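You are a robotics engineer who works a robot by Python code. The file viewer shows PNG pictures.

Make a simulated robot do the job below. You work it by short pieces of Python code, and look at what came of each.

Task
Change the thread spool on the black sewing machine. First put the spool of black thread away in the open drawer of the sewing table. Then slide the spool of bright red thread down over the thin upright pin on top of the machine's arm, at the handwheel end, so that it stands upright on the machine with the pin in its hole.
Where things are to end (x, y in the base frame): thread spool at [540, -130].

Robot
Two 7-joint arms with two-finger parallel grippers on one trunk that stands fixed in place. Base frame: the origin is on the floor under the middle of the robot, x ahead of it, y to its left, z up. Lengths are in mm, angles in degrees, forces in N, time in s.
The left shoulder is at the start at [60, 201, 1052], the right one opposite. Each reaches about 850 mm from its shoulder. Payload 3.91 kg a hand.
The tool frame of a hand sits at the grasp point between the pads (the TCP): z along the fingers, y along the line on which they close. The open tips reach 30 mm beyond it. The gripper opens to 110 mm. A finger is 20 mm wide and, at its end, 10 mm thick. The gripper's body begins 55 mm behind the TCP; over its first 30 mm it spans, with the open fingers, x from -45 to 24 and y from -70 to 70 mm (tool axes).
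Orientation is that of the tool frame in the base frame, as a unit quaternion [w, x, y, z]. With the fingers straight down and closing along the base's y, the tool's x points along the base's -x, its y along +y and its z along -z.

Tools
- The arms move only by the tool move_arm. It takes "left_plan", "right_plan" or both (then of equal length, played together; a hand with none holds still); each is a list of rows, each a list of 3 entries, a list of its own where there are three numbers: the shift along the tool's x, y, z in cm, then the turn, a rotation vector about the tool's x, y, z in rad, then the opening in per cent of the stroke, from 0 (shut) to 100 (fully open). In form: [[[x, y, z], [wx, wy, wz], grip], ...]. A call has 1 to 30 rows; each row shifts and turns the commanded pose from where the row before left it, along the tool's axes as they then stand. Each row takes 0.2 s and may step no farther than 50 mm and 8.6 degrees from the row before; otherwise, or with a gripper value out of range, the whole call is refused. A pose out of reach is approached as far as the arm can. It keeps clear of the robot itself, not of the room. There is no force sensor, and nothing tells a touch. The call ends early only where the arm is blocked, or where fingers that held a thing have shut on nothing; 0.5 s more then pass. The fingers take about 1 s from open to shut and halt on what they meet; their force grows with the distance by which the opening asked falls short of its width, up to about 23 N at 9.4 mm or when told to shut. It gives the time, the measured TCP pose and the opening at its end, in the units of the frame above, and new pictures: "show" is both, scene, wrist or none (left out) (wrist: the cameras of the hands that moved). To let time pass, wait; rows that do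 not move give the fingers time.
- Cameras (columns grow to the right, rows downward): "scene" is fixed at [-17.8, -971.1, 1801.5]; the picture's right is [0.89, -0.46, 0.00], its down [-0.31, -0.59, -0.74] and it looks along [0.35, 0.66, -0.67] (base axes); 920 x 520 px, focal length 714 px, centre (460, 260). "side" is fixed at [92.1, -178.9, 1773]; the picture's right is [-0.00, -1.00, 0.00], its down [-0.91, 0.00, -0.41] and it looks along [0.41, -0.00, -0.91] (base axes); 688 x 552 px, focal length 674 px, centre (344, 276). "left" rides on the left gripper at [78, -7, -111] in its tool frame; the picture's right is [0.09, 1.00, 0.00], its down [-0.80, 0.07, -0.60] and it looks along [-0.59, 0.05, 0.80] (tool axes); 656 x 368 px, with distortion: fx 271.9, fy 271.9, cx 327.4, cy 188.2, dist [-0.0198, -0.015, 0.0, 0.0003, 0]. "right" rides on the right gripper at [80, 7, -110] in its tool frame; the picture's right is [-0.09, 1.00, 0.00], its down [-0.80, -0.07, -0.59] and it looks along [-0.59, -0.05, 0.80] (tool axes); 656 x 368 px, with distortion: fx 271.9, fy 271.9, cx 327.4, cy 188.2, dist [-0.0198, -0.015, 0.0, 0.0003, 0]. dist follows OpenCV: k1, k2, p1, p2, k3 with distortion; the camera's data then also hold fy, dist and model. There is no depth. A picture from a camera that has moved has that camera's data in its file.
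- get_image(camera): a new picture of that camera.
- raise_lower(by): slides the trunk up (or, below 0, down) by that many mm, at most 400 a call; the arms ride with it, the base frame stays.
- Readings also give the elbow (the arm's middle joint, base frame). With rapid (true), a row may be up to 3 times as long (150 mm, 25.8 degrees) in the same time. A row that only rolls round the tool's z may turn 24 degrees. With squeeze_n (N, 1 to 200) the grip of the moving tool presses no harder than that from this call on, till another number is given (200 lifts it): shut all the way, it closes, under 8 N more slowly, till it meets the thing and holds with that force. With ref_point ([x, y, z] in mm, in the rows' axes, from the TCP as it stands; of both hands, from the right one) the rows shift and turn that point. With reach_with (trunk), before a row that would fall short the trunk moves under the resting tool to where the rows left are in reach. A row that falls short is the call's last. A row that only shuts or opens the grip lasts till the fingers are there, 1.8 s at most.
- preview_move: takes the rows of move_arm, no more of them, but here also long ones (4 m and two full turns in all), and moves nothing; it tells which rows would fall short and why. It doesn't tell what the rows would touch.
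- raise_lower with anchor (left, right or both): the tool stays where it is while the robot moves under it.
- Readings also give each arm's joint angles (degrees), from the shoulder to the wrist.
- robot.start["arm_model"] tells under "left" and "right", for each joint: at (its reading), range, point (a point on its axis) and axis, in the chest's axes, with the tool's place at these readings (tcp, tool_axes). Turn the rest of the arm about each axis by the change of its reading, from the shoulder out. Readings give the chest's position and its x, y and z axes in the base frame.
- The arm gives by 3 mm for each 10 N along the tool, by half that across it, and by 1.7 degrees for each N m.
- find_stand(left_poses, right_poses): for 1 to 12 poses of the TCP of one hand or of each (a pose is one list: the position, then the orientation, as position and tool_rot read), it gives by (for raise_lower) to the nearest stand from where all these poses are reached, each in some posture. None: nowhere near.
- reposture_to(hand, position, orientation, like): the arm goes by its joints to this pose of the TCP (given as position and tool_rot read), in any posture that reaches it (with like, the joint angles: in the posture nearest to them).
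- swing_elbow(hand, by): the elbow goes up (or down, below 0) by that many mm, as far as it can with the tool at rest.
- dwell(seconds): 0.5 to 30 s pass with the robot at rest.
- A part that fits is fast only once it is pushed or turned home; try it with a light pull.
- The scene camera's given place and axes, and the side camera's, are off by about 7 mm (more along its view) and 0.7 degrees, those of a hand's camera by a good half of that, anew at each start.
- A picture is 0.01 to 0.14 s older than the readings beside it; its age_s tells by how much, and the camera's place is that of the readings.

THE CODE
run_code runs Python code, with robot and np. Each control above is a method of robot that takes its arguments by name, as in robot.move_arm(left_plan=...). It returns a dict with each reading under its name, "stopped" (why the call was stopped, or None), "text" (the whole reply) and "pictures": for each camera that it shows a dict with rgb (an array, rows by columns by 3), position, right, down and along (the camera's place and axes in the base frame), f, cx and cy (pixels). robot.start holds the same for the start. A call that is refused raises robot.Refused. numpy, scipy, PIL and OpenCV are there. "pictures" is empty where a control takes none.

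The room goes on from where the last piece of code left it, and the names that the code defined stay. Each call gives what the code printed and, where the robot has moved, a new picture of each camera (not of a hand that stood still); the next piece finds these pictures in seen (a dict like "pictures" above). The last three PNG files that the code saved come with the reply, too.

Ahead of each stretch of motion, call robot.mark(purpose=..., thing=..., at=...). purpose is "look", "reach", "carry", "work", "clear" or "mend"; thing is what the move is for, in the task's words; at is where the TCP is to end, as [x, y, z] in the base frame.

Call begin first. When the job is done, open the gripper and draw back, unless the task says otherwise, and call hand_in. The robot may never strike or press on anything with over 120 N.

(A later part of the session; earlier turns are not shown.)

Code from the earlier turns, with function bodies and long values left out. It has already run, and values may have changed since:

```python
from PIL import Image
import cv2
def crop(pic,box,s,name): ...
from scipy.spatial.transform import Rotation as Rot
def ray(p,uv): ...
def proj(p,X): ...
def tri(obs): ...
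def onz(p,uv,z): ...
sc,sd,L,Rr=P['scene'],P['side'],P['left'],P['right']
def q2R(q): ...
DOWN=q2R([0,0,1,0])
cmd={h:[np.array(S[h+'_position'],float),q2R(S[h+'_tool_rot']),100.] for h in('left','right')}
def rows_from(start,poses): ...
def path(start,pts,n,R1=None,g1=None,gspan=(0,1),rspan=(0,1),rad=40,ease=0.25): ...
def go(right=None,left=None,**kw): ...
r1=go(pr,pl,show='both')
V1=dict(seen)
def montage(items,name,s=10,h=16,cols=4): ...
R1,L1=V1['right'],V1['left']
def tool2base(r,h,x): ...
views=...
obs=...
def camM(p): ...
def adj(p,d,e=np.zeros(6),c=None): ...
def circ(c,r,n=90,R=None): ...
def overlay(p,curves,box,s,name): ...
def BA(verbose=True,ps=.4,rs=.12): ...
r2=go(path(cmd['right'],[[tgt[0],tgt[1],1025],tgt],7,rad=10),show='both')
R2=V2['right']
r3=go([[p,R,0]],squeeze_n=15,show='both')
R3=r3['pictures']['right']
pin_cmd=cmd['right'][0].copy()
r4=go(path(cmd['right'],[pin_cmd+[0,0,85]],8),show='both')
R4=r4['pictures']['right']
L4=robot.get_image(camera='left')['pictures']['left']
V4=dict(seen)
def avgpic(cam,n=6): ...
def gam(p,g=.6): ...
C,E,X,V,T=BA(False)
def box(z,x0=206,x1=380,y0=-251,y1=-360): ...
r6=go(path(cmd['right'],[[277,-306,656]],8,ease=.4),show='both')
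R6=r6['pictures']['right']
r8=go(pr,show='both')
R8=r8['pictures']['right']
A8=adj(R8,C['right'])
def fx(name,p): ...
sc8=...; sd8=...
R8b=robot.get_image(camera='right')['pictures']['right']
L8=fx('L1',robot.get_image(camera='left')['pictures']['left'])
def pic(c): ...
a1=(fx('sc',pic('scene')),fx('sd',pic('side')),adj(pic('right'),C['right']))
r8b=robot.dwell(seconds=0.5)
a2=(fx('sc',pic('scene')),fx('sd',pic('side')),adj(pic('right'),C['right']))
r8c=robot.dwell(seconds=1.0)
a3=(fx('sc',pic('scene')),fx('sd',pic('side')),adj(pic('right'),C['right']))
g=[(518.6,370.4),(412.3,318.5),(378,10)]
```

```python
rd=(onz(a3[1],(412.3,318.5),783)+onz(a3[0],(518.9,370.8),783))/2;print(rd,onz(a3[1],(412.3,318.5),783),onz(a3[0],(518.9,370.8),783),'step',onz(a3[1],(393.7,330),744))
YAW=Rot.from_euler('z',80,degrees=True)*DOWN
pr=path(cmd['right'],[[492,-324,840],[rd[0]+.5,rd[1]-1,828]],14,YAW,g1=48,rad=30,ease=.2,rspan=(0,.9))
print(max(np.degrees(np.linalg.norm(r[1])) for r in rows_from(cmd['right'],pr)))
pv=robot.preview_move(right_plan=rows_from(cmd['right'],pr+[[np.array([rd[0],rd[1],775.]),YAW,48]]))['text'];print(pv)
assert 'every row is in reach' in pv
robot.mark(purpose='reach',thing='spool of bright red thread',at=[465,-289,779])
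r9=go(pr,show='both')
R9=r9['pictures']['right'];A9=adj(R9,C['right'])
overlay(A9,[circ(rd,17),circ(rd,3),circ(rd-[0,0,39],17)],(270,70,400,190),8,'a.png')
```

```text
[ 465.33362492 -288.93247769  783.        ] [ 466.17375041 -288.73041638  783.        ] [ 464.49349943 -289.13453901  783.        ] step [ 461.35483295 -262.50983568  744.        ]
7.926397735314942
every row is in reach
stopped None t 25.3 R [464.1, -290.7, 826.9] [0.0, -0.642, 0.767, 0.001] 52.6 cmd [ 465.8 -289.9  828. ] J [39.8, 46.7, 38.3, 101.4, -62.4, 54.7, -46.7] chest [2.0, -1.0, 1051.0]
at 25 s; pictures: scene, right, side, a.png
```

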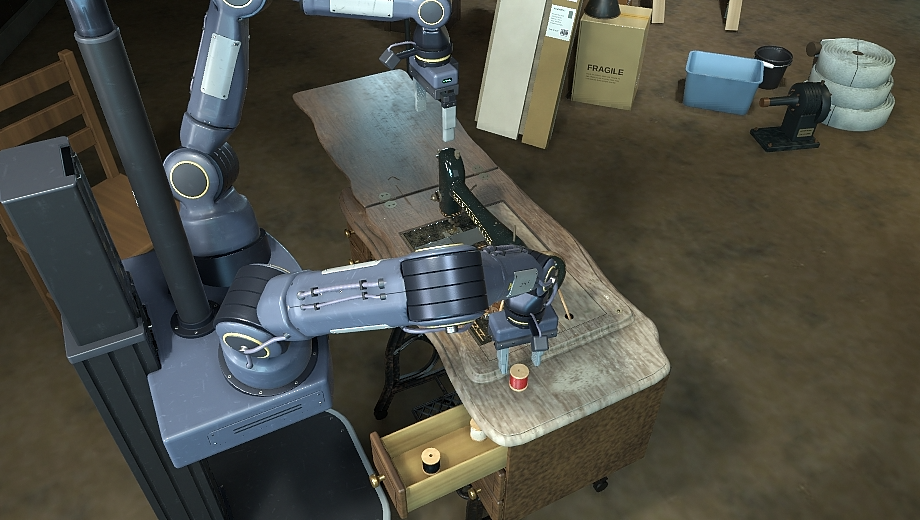

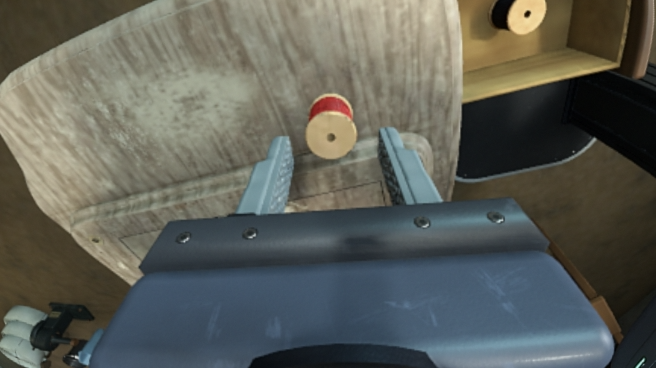

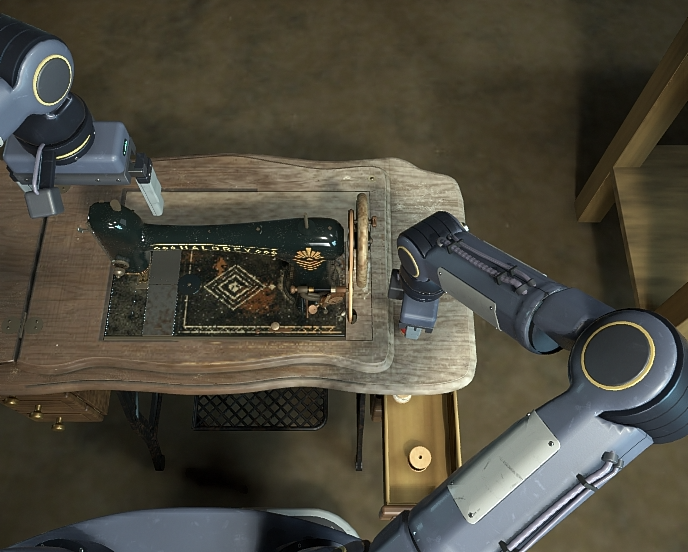

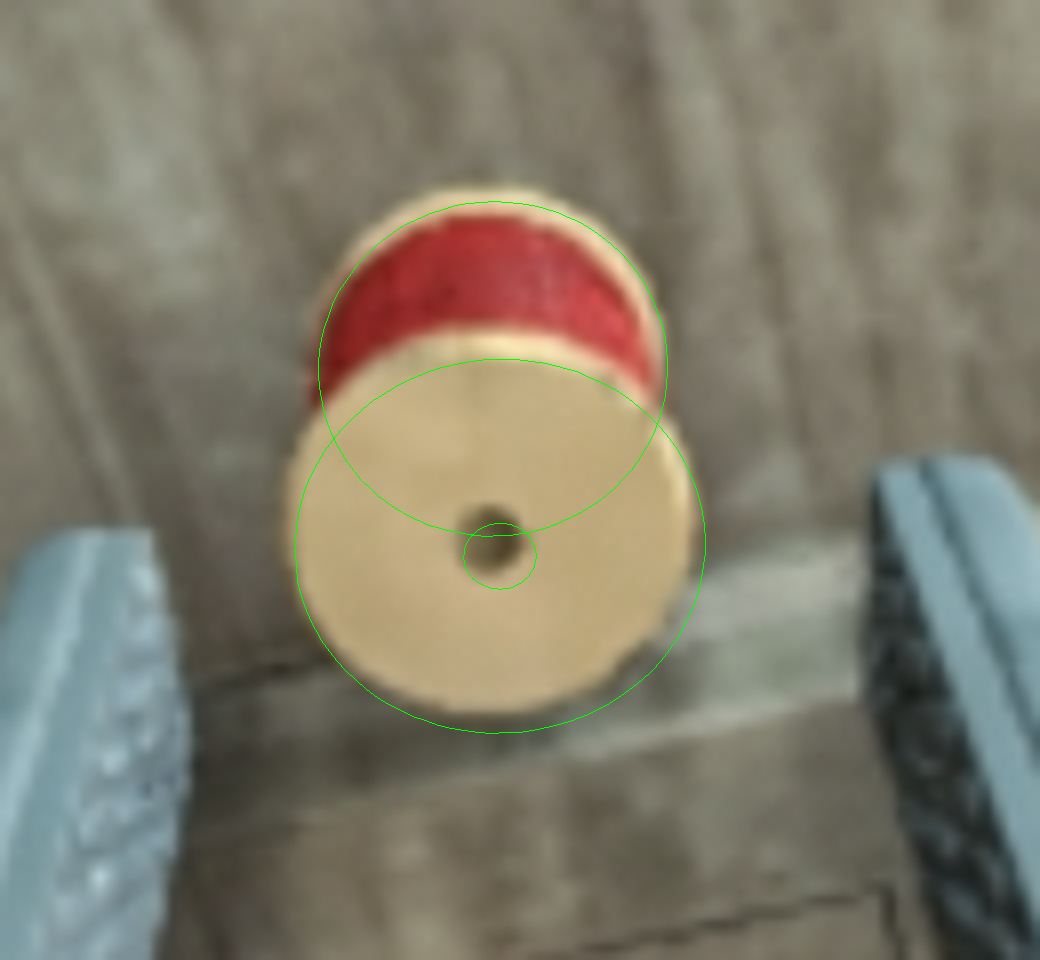

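```python
# hand camera in the tool frame
def toolcam(p,r):
    Rt=q2R(r['right_tool_rot']);q=adj(p,C['right']);o=dict(q)
    o['position']=Rt.inv().apply(q['position']-np.array(r['right_position']))
    for k in('right','down','along'):o[k]=Rt.inv().apply(q[k])
    return o
tcs=[toolcam(p,r) for p,r in((R1,r1),(R2,r2),(R3,r3),(R4,r4),(R8,r8),(R9,r9),(R6,r6))]
TC=dict(tcs[0])
for k in('position','right','down','along'):TC[k]=np.mean([t[k] for t in tcs],0)
def tc(p): q=dict(TC);q['rgb']=p['rgb'];return q
print(TC['position'])
bh=onz(TC,(270+458.5/7,60+801/7),-2.4);print('black in hand',bh)
rh=onz(TC,(331.4,137.2),826.9-782.5);print('red in tool',rh)
d=rh-np.array([bh[0],bh[1],-3.0]);tgt=cmd['right'][0]+YAW.apply(d);print(tgt)
assert abs(d[0])<4 and abs(d[1])<4
r10=go(path(cmd['right'],[[tgt[0],tgt[1],812],tgt],6,rad=8,ease=.35),show='both')
R10=r10['pictures']['right']
overlay(tc(R10),[circ(bh,17),circ(bh,3),circ(bh+[0,0,39],17)],(270,100,400,210),8,'a.png')
overlay(tc(R4),[circ(bh,17),circ(bh,3),circ(bh+[0,0,39],17)],(270,100,400,210),8,'b.png')
```

```text
[  78.92611216    2.76420108 -120.07662623]
black in hand [ 0.818694   -0.17971433 -2.4       ]
red in tool [-0.57552383 -1.84576865 44.4       ]
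[ 467.71647152 -288.84874846  780.6       ]
stopped None t 27.0 R [465.6, -288.9, 782.2] [0.0, -0.642, 0.767, 0.001] 52.6 cmd [ 467.7 -288.8  780.6] J [39.2, 52.9, 34.7, 99.9, -68.2, 50.9, -43.6] chest [1.7, -0.1, 1052.5]
at 27 s; pictures: scene, right, side, a.png, b.png
```

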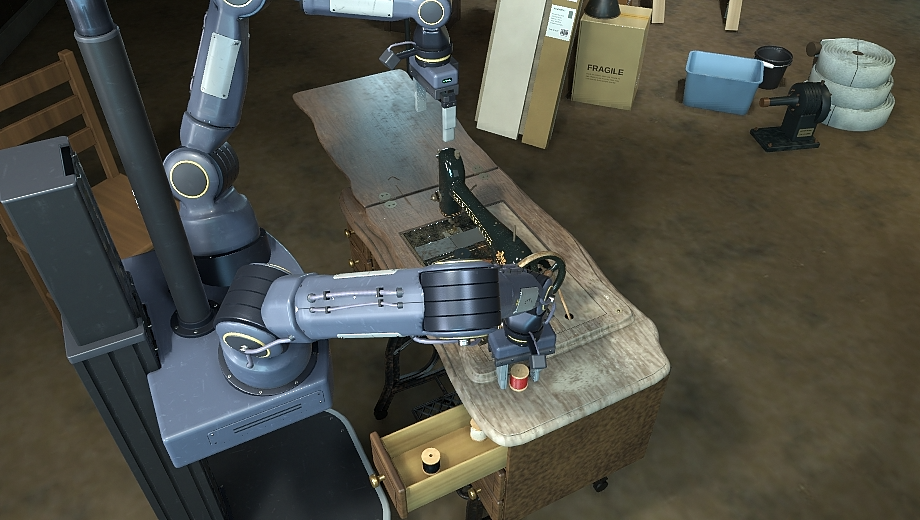

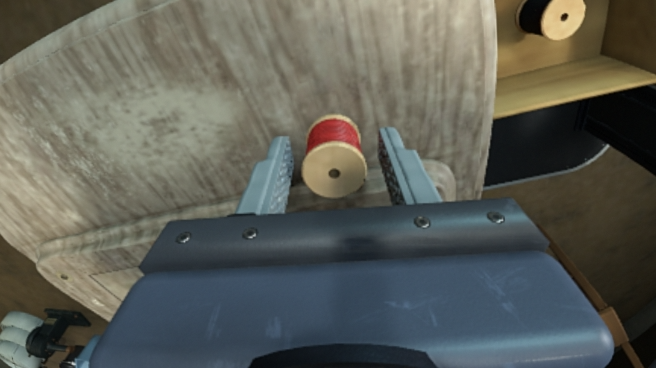

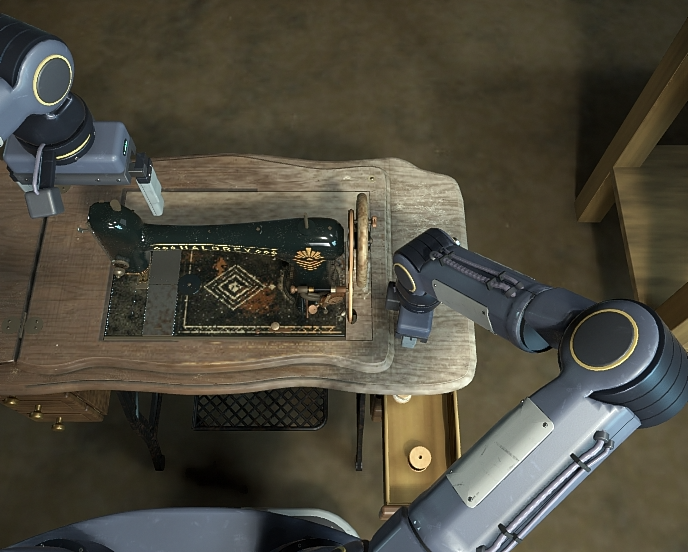

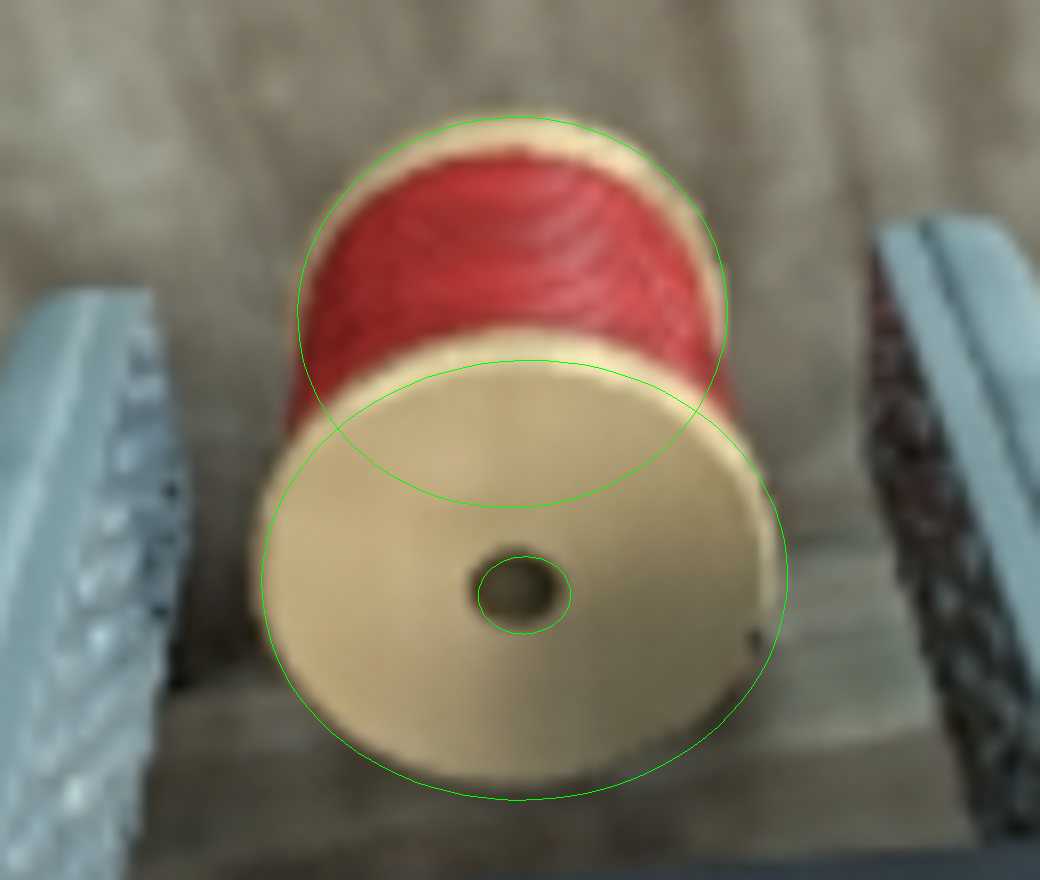

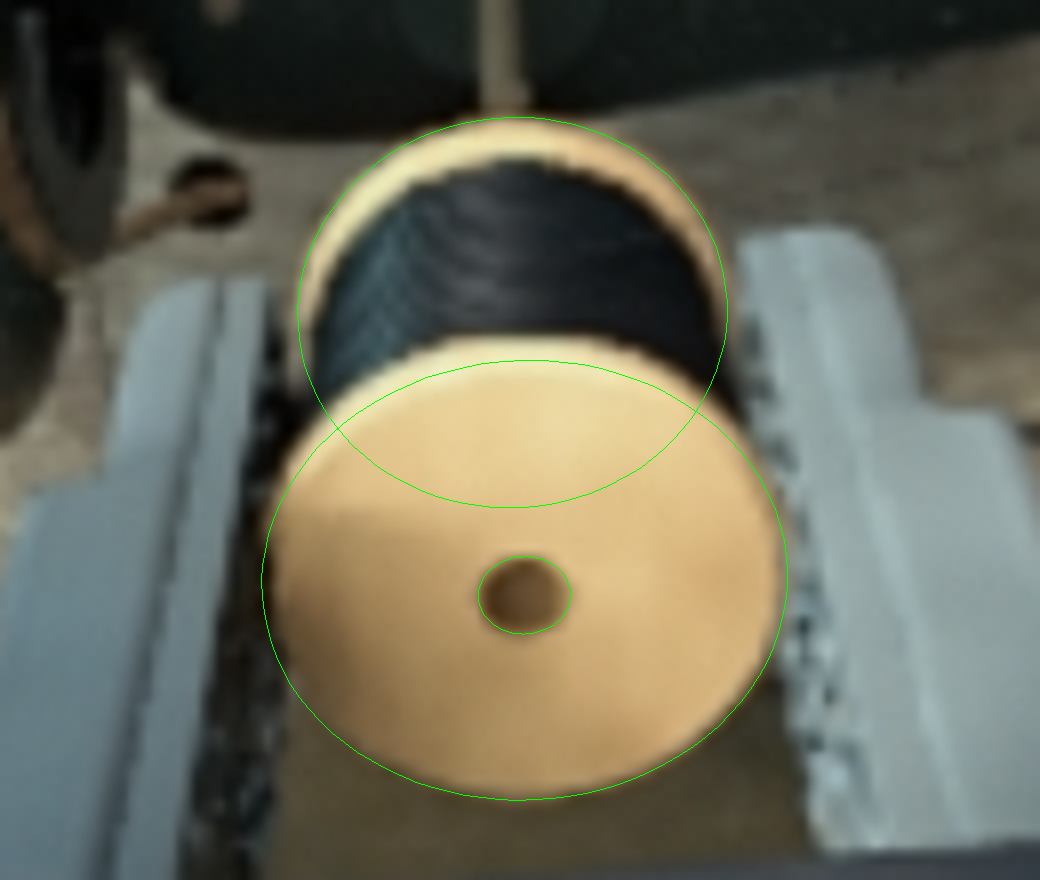

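```python
p,R,g=cmd['right']
r11=go([[p,R,0]],squeeze_n=15,show='wrist');R11=r11['pictures']['right']
assert 30<r11['right_grip_width']<36
im=R11['rgb'][125:135,325:345].reshape(-1,3).mean(0);print(im);assert im[0]>1.8*im[1]
pr=path(cmd['right'],[[467,-298,1075],pin_cmd+[-3,-8,103],pin_cmd+[0,0,85]],22,DOWN,rad=[75,18],ease=.2,rspan=(.3,.95))
pv=robot.preview_move(right_plan=rows_from(cmd['right'],pr))['text'];print(pv)
assert 'every row is in reach' in pv
robot.mark(purpose='carry',thing='spool of bright red thread',at=[537,-131,986])
r12=go(pr,show='both');R12=r12['pictures']['right'];L12=pic('left')
def pair(ps,box,s,name):
    ims=[np.array(Image.fromarray(p['rgb']).crop(box).resize(((box[2]-box[0])*s,(box[3]-box[1])*s),Image.BICUBIC)) for p in ps]
    Image.fromarray(np.hstack(ims)).save(name)
pair([R4,R12],(285,70,385,210),7,'a.png');pair([L4,L12],(20,90,140,200),6,'b.png')
```

```text
stopped None t 28.6 R [465.7, -288.7, 782.5] [-0.001, -0.642, 0.767, 0.001] 32.9 cmd [ 467.7 -288.8  780.6] J [39.1, 52.9, 34.7, 99.9, -68.0, 50.9, -43.7] chest [1.7, -0.1, 1052.4]
[155.975  59.745  59.15 ]
every row is in reach
stopped None t 33.4 R [537.2, -131.4, 1069.2] [-0.001, 0.0, 1.0, 0.0] 32.9 cmd [ 538.1 -132.4 1069.2] J [3.9, 39.7, 36.4, 70.9, -40.0, 87.4, 33.7] chest [2.2, -0.3, 1051.5]
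at 33 s; pictures: scene, right, side, a.png, b.png
```

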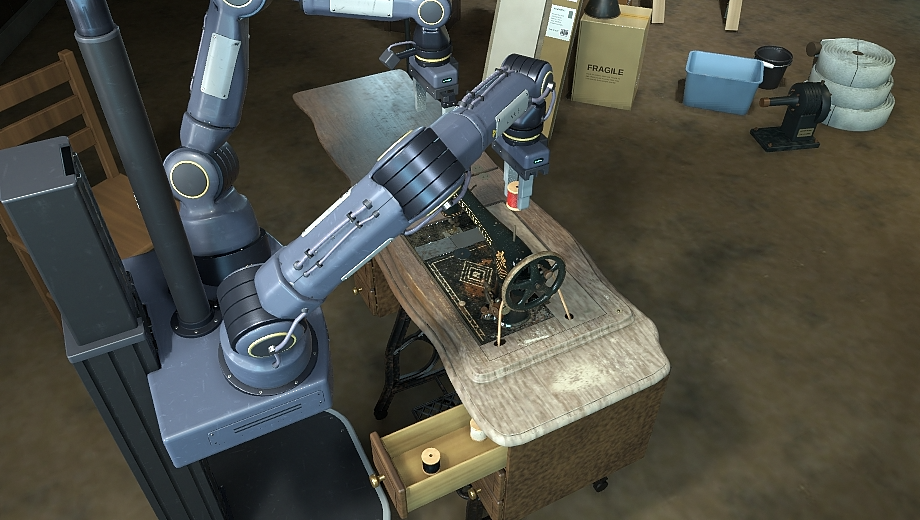

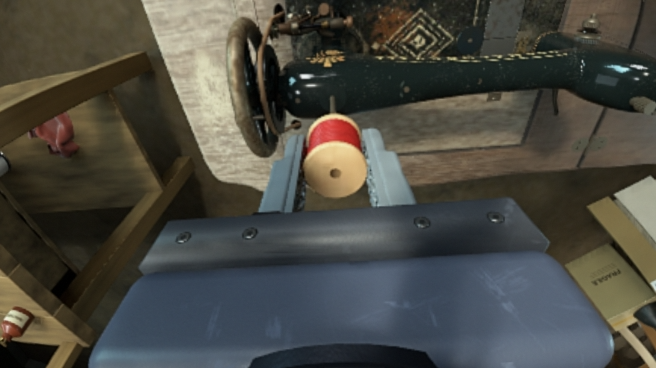

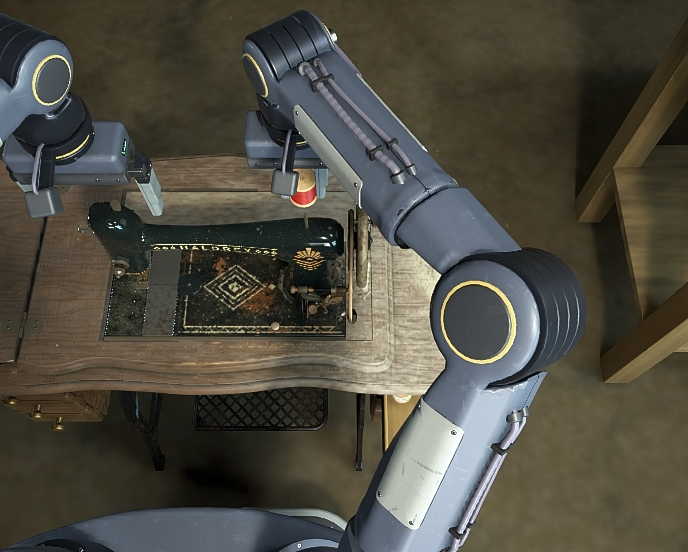

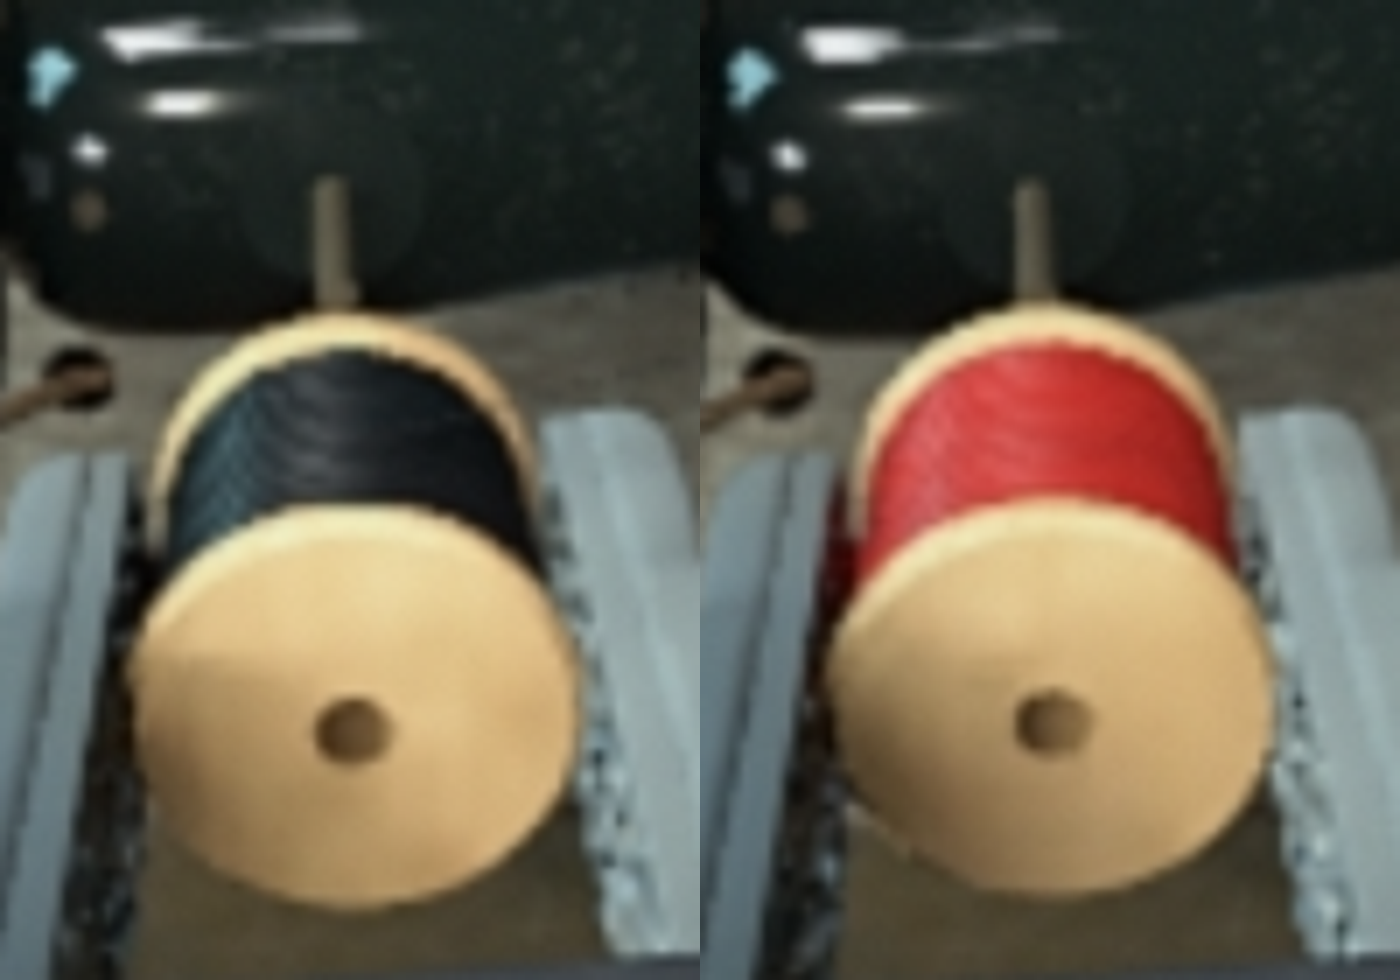

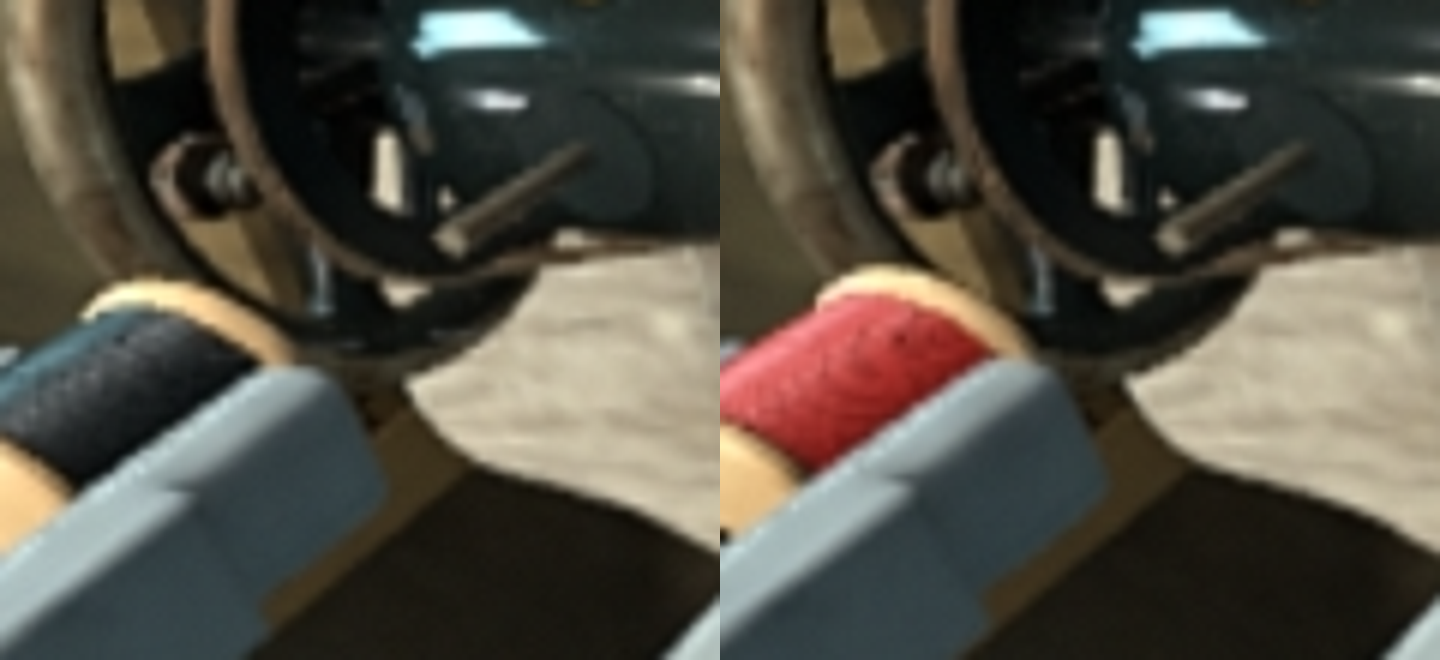

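```python
V12=dict(seen)
for z in(-1.5,-1,-.5,0):print(onz(TC,(285+(1054-700)/7,70+722/7),z).round(2))
r13=go(path(cmd['right'],[[pin_cmd[0],pin_cmd[1],1026]],6,ease=.4),show='both')
R13=r13['pictures']['right'];L13=fx('L1',pic('left'));sd13=fx('sd',pic('side'));sc13=fx('sc',pic('scene'))
pn=X['pin'];zt=r13['right_position'][2]+.7
cs=[circ([pn[0],pn[1],zt],17),circ([pn[0],pn[1],zt],3),circ([pn[0],pn[1],zt-39],17),[pn,pn-[0,0,35]]]
overlay(L13,cs,(25,100,135,180),10,'a.png');overlay(sd13,cs,(280,175,335,240),14,'b.png')
A13=adj(R13,C['right'])
montage([(gam(R13),proj(A13,X[k])) for k in('dotA','dotB','belt')]+[(R13,(335.5,173.1))]+[(p,proj(p,[pn[0],pn[1],zt])) for p in(L13,sd13,sc13)],'c.png')
```

```text
[ 1.02 -0.11 -1.5 ]
[ 0.69 -0.12 -1.  ]
[ 0.36 -0.13 -0.5 ]
[ 0.03 -0.14  0.  ]
stopped None t 35.0 R [537.0, -132.4, 1026.8] [-0.001, 0.0, 1.0, 0.0] 32.9 cmd [ 538.1 -132.4 1026. ] J [5.6, 41.3, 34.8, 76.0, -41.1, 80.8, 35.0] chest [2.2, -0.3, 1051.5]
at 35 s; pictures: scene, right, side, a.png, b.png, c.png
```

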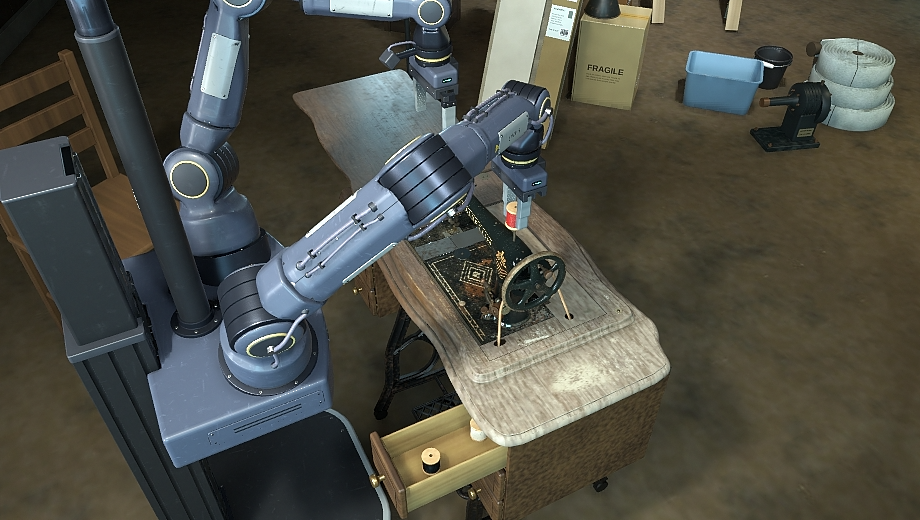

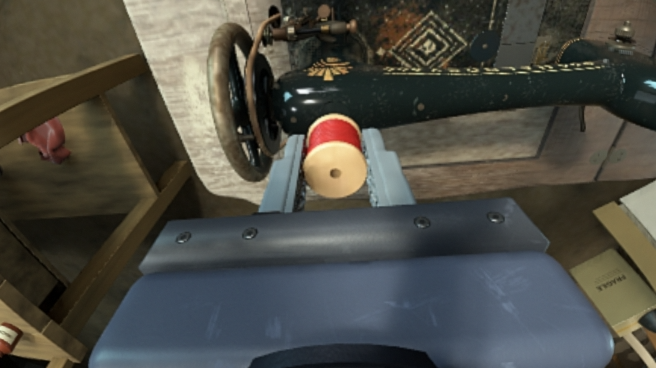

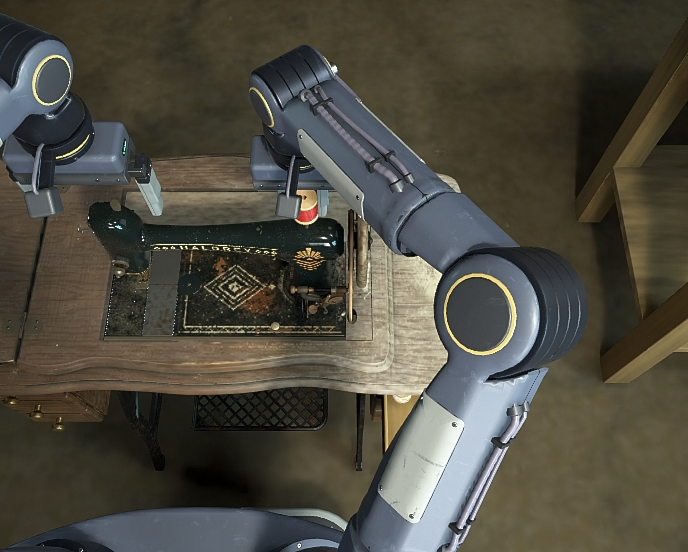

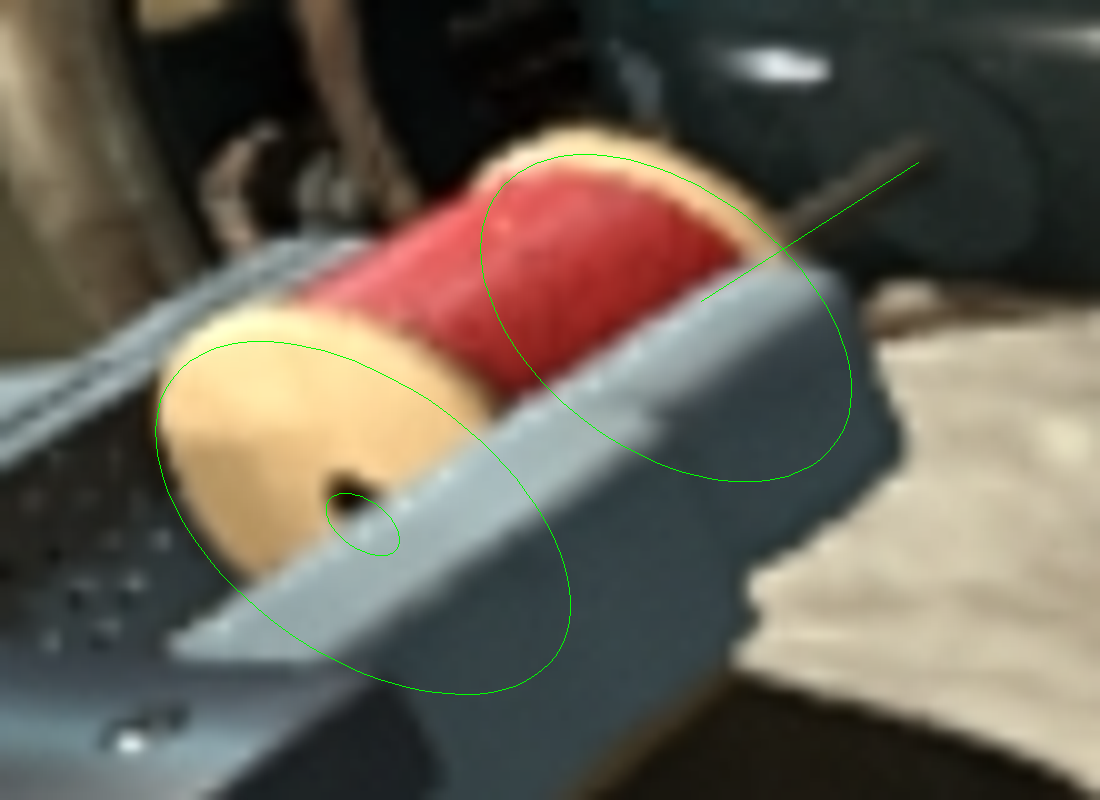

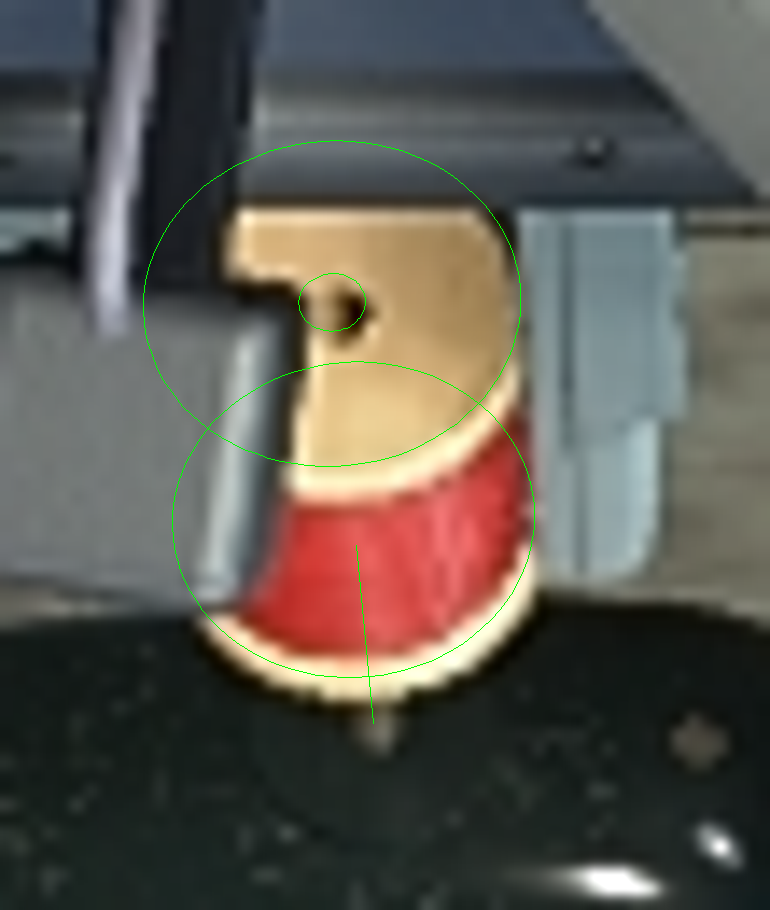

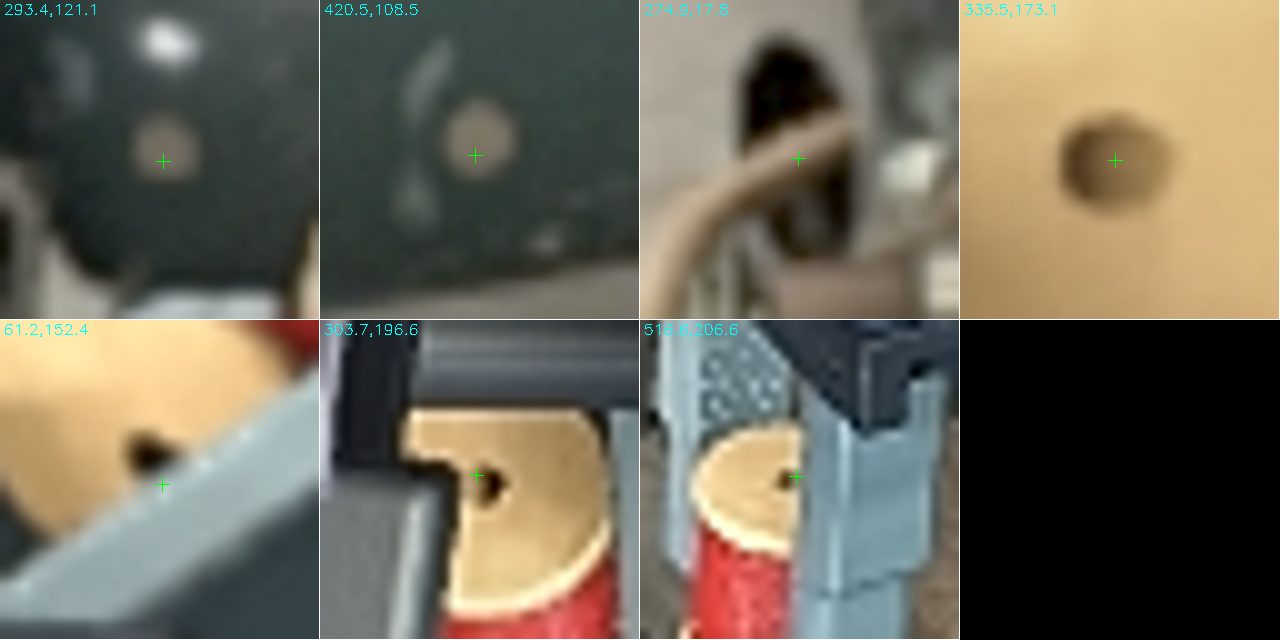

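```python
def shift(p,q,box):
    a,b_=[cv2.cvtColor(x['rgb'],cv2.COLOR_RGB2GRAY)[box[1]:box[3],box[0]:box[2]].astype(np.float32)**.6 for x in(p,q)]
    a,b_=[x-cv2.GaussianBlur(x,(0,0),4) for x in(a,b_)]
    cc,w=cv2.findTransformECC(a,b_,np.eye(2,3,dtype=np.float32),cv2.MOTION_TRANSLATION,(3,200,1e-6),None,1)
    return w[:,2].round(2),round(cc,2)
for nm,q in(('L4',L4),('L12',L12),('L13',L13)):
    print(nm,[shift(L1,q,bx) for bx in((100,66,160,92),(160,80,260,110),(100,25,170,60),(25,45,90,100))])
print('pin',shift(L4,L13,(106,104,134,126)),shift(L4,L12,(88,104,134,140)))
print('side',shift(sd,sd13,(280,245,330,275)))
s13=np.mean([shift(L1,L13,bx)[0] for bx in((100,66,160,92),(160,80,260,110))],0)
s4=np.mean([shift(L1,L4,bx)[0] for bx in((100,66,160,92),(160,80,260,110))],0)
views['R13']=('right',R13,r13)
obs['dotA']['R13']=(293.6,119.9);obs['dotB']['R13']=(420.9,106.9);obs['belt']['R13']=(272.0,17.0)
obs['red13']={'R13':(335.5,173.4),'sd':(304.2,197.2),'L1':tuple(np.array([60.8,150.1])-s13),'sc':(515.8,206.9)}
obs['pin']['L1']=tuple(np.array([95.1,130.1])-s4)
C2,E2,X2,V2_,T2=BA(rs=.18)
print(X2['red13']-X2['pin'],X2['red13']-X2['blk'])
pair([gam(L4),gam(L13)],(80,100,130,145),13,'a.png')
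```

```text
L4 [(array([-0.25, -0.23], dtype=float32), 0.88), (array([ 0.44, -0.13], dtype=float32), 0.92), (array([-0.18, -0.16], dtype=float32), 0.98), (array([-0.11, -0.26], dtype=float32), 0.98)]
L12 [(array([-0.15, -0.36], dtype=float32), 0.84), (array([ 0.71, -0.21], dtype=float32), 0.88), (array([-0.05, -0.26], dtype=float32), 0.97), (array([-0.04, -0.34], dtype=float32), 0.95)]
L13 [(array([-0.14, -0.36], dtype=float32), 0.84), (array([ 0.7 , -0.18], dtype=float32), 0.89), (array([-0.04, -0.26], dtype=float32), 0.97), (array([-0.04, -0.34], dtype=float32), 0.94)]
pin (array([ 0.02, -0.02], dtype=float32), 0.98) (array([ 0.15, -0.15], dtype=float32), 0.98)
side (array([ 0.02, -0.  ], dtype=float32), 1.0)
cost 34.470371270327526 T [0.1 0.1 0. ]
scene [ 0.82  2.14 -8.71  0.04  0.04 -0.25]
side [-0.36  3.51 11.83  0.29  0.16 -0.21]
left [-0.92 -0.2   8.34  0.12  0.3  -0.27]
right [-4.04  7.14 -7.76  0.   -0.19  0.2 ]
L0 [ 0.03 -0.14 -0.03 -0.07 -0.01 -0.03]
R0 [-0.01  0.04  0.    0.05  0.02  0.08]
L1 [-0.02  0.14  0.01  0.08  0.03  0.11]
R1 [-0.16  0.21  0.07 -0.17 -0.06 -0.01]
R2 [-0.52 -0.08  0.18 -0.26  0.16 -0.03]
R4 [ 0.13  0.14 -0.22  0.17  0.01 -0.  ]
R13 [ 0.57 -0.31 -0.01  0.27 -0.1  -0.16]
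blk [ 536.9 -131.3  988.4] +- [1.3 0.3 1.9] {'sc': (-0.3, -0.1), 'sd': (-0.1, 0.0), 'L0': (-0.0, 0.3), 'R1': (-0.1, -0.0), 'L1': (0.1, 0.0), 'R2': (-0.1, -0.0)}
red [ 543.5 -321.2  783.2] +- [1.6 1.1 2.5] {'sc': (0.3, -0.0), 'sd': (0.0, -0.1), 'L0': (0.1, -0.0), 'R0': (0.1, 0.2), 'R1': (-0.2, -0.1), 'R2': (-0.2, -0.0), 'R4': (0.6, -0.2)}
dotA [ 537.3 -163.   945.2] +- [1.4 0.4 2.2] {'sd': (0.1, -0.1), 'R1': (0.2, -0.1), 'L0': (0.0, -0.3), 'R2': (0.0, -0.0), 'R4': (0.2, -0.1), 'R13': (-0.4, 0.2)}
dotB [538.  -63.8 940. ] +- [1.3 0.6 2.1] {'sd': (-0.1, 0.0), 'R1': (0.3, 0.0), 'L0': (-0.1, -0.1), 'R2': (0.2, -0.1), 'R4': (-0.1, 0.2), 'R13': (-0.4, -0.0)}
belt [ 477.7 -196.   760.7] +- [1.5 0.8 2.6] {'sc': (-0.3, 0.1), 'L0': (-0.1, 0.1), 'R0': (0.1, -0.2), 'sd': (-0.1, 0.1), 'R1': (-0.2, 0.2), 'L1': (-0.1, 0.3), 'R2': (-0.0, -0.0), 'R4': (-0.7, 0.1), 'R13': (1.3, -0.1)}
stud [458.7 -76.  769.1] +- [1.5 0.8 2.7] {'sc': (0.1, -0.1), 'sd': (0.1, -0.1), 'L0': (-0.0, 0.0), 'R0': (-0.1, 0.0), 'L1': (0.2, -0.2)}
pin [ 537.2 -131.6  983.9] +- [1.4 0.4 1.9] {'L1': (0.1, -0.1), 'sd': (0.1, -0.2), 'sc': (-0.0, -0.1)}
red13 [ 535.8 -132.1 1027.3] +- [1.3 0.4 1.9] {'R13': (0.2, 0.1), 'sd': (0.1, 0.4), 'L1': (-0.1, 0.1), 'sc': (0.2, 0.3)}
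[-1.42786196 -0.52640088 43.38772473] [-1.15933988 -0.79626253 38.87243103]
at 35 s; pictures: a.png
```

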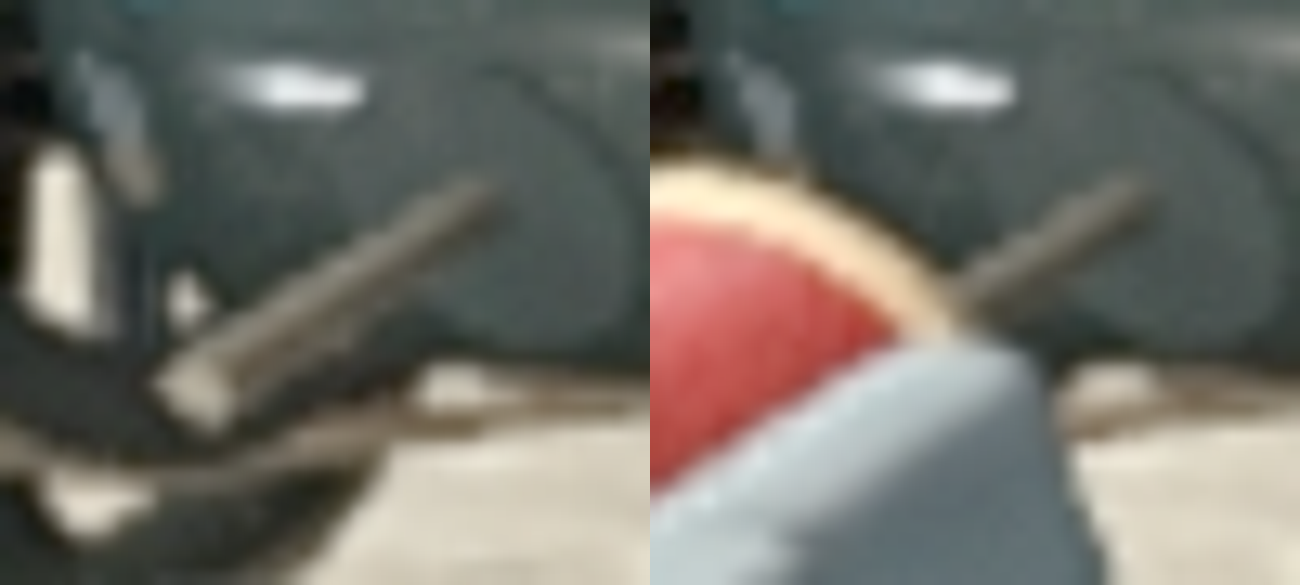

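```python
from scipy.ndimage import map_coordinates
def rect(p,c,z0,z1,sh=(0,0),s=12,w=26):
    # vertical plane through c, facing the camera
    d=np.array(c[:2])-p['position'][:2];d/=np.linalg.norm(d);n=np.array([d[1],-d[0]])
    a,z=np.meshgrid(np.arange(-w,w,1/s),np.arange(z1,z0,-1/s))
    Q=np.c_[c[0]+n[0]*a.ravel(),c[1]+n[1]*a.ravel(),z.ravel()];uv=proj(p,Q)+sh-.5
    im=np.stack([map_coordinates(p['rgb'][...,k].astype(float),[uv[:,1],uv[:,0]],order=3) for k in range(3)],1).reshape(*a.shape,3).clip(0,255).astype(np.uint8)
    for x in(-17,0,17): im[::3,int((x+w)*s)]=[0,255,0]
    return im,n
def fx2(name,p): q=dict(V2_[name]);q['rgb']=p['rgb'];return q
c=X2['blk']
for nm,vn,lst in(('a','L1',[(L1,(0,0)),(L13,(-.04,-.3)),(L4,(-.15,-.2))]),('b','sc',[(V1['scene'],(0,0)),(sc13,(0,0)),(V4['scene'],(0,0))]),('c','sd',[(sd,(0,0)),(sd13,(0,0)),(V4['side'],(0,0))])):
    o=[rect(fx2(vn,p),c,925,1050,np.array(sh),s=9,w=24) for p,sh in lst];print(vn,o[0][1])
    Image.fromarray(np.hstack([x[0] for x in o])).save(nm+'.png')
```

```text
L1 [-0.85952455 -0.51109446]
sc [ 0.83527489 -0.54983257]
sd [ 0.10599463 -0.9943667 ]
at 35 s; pictures: a.png, b.png, c.png
```

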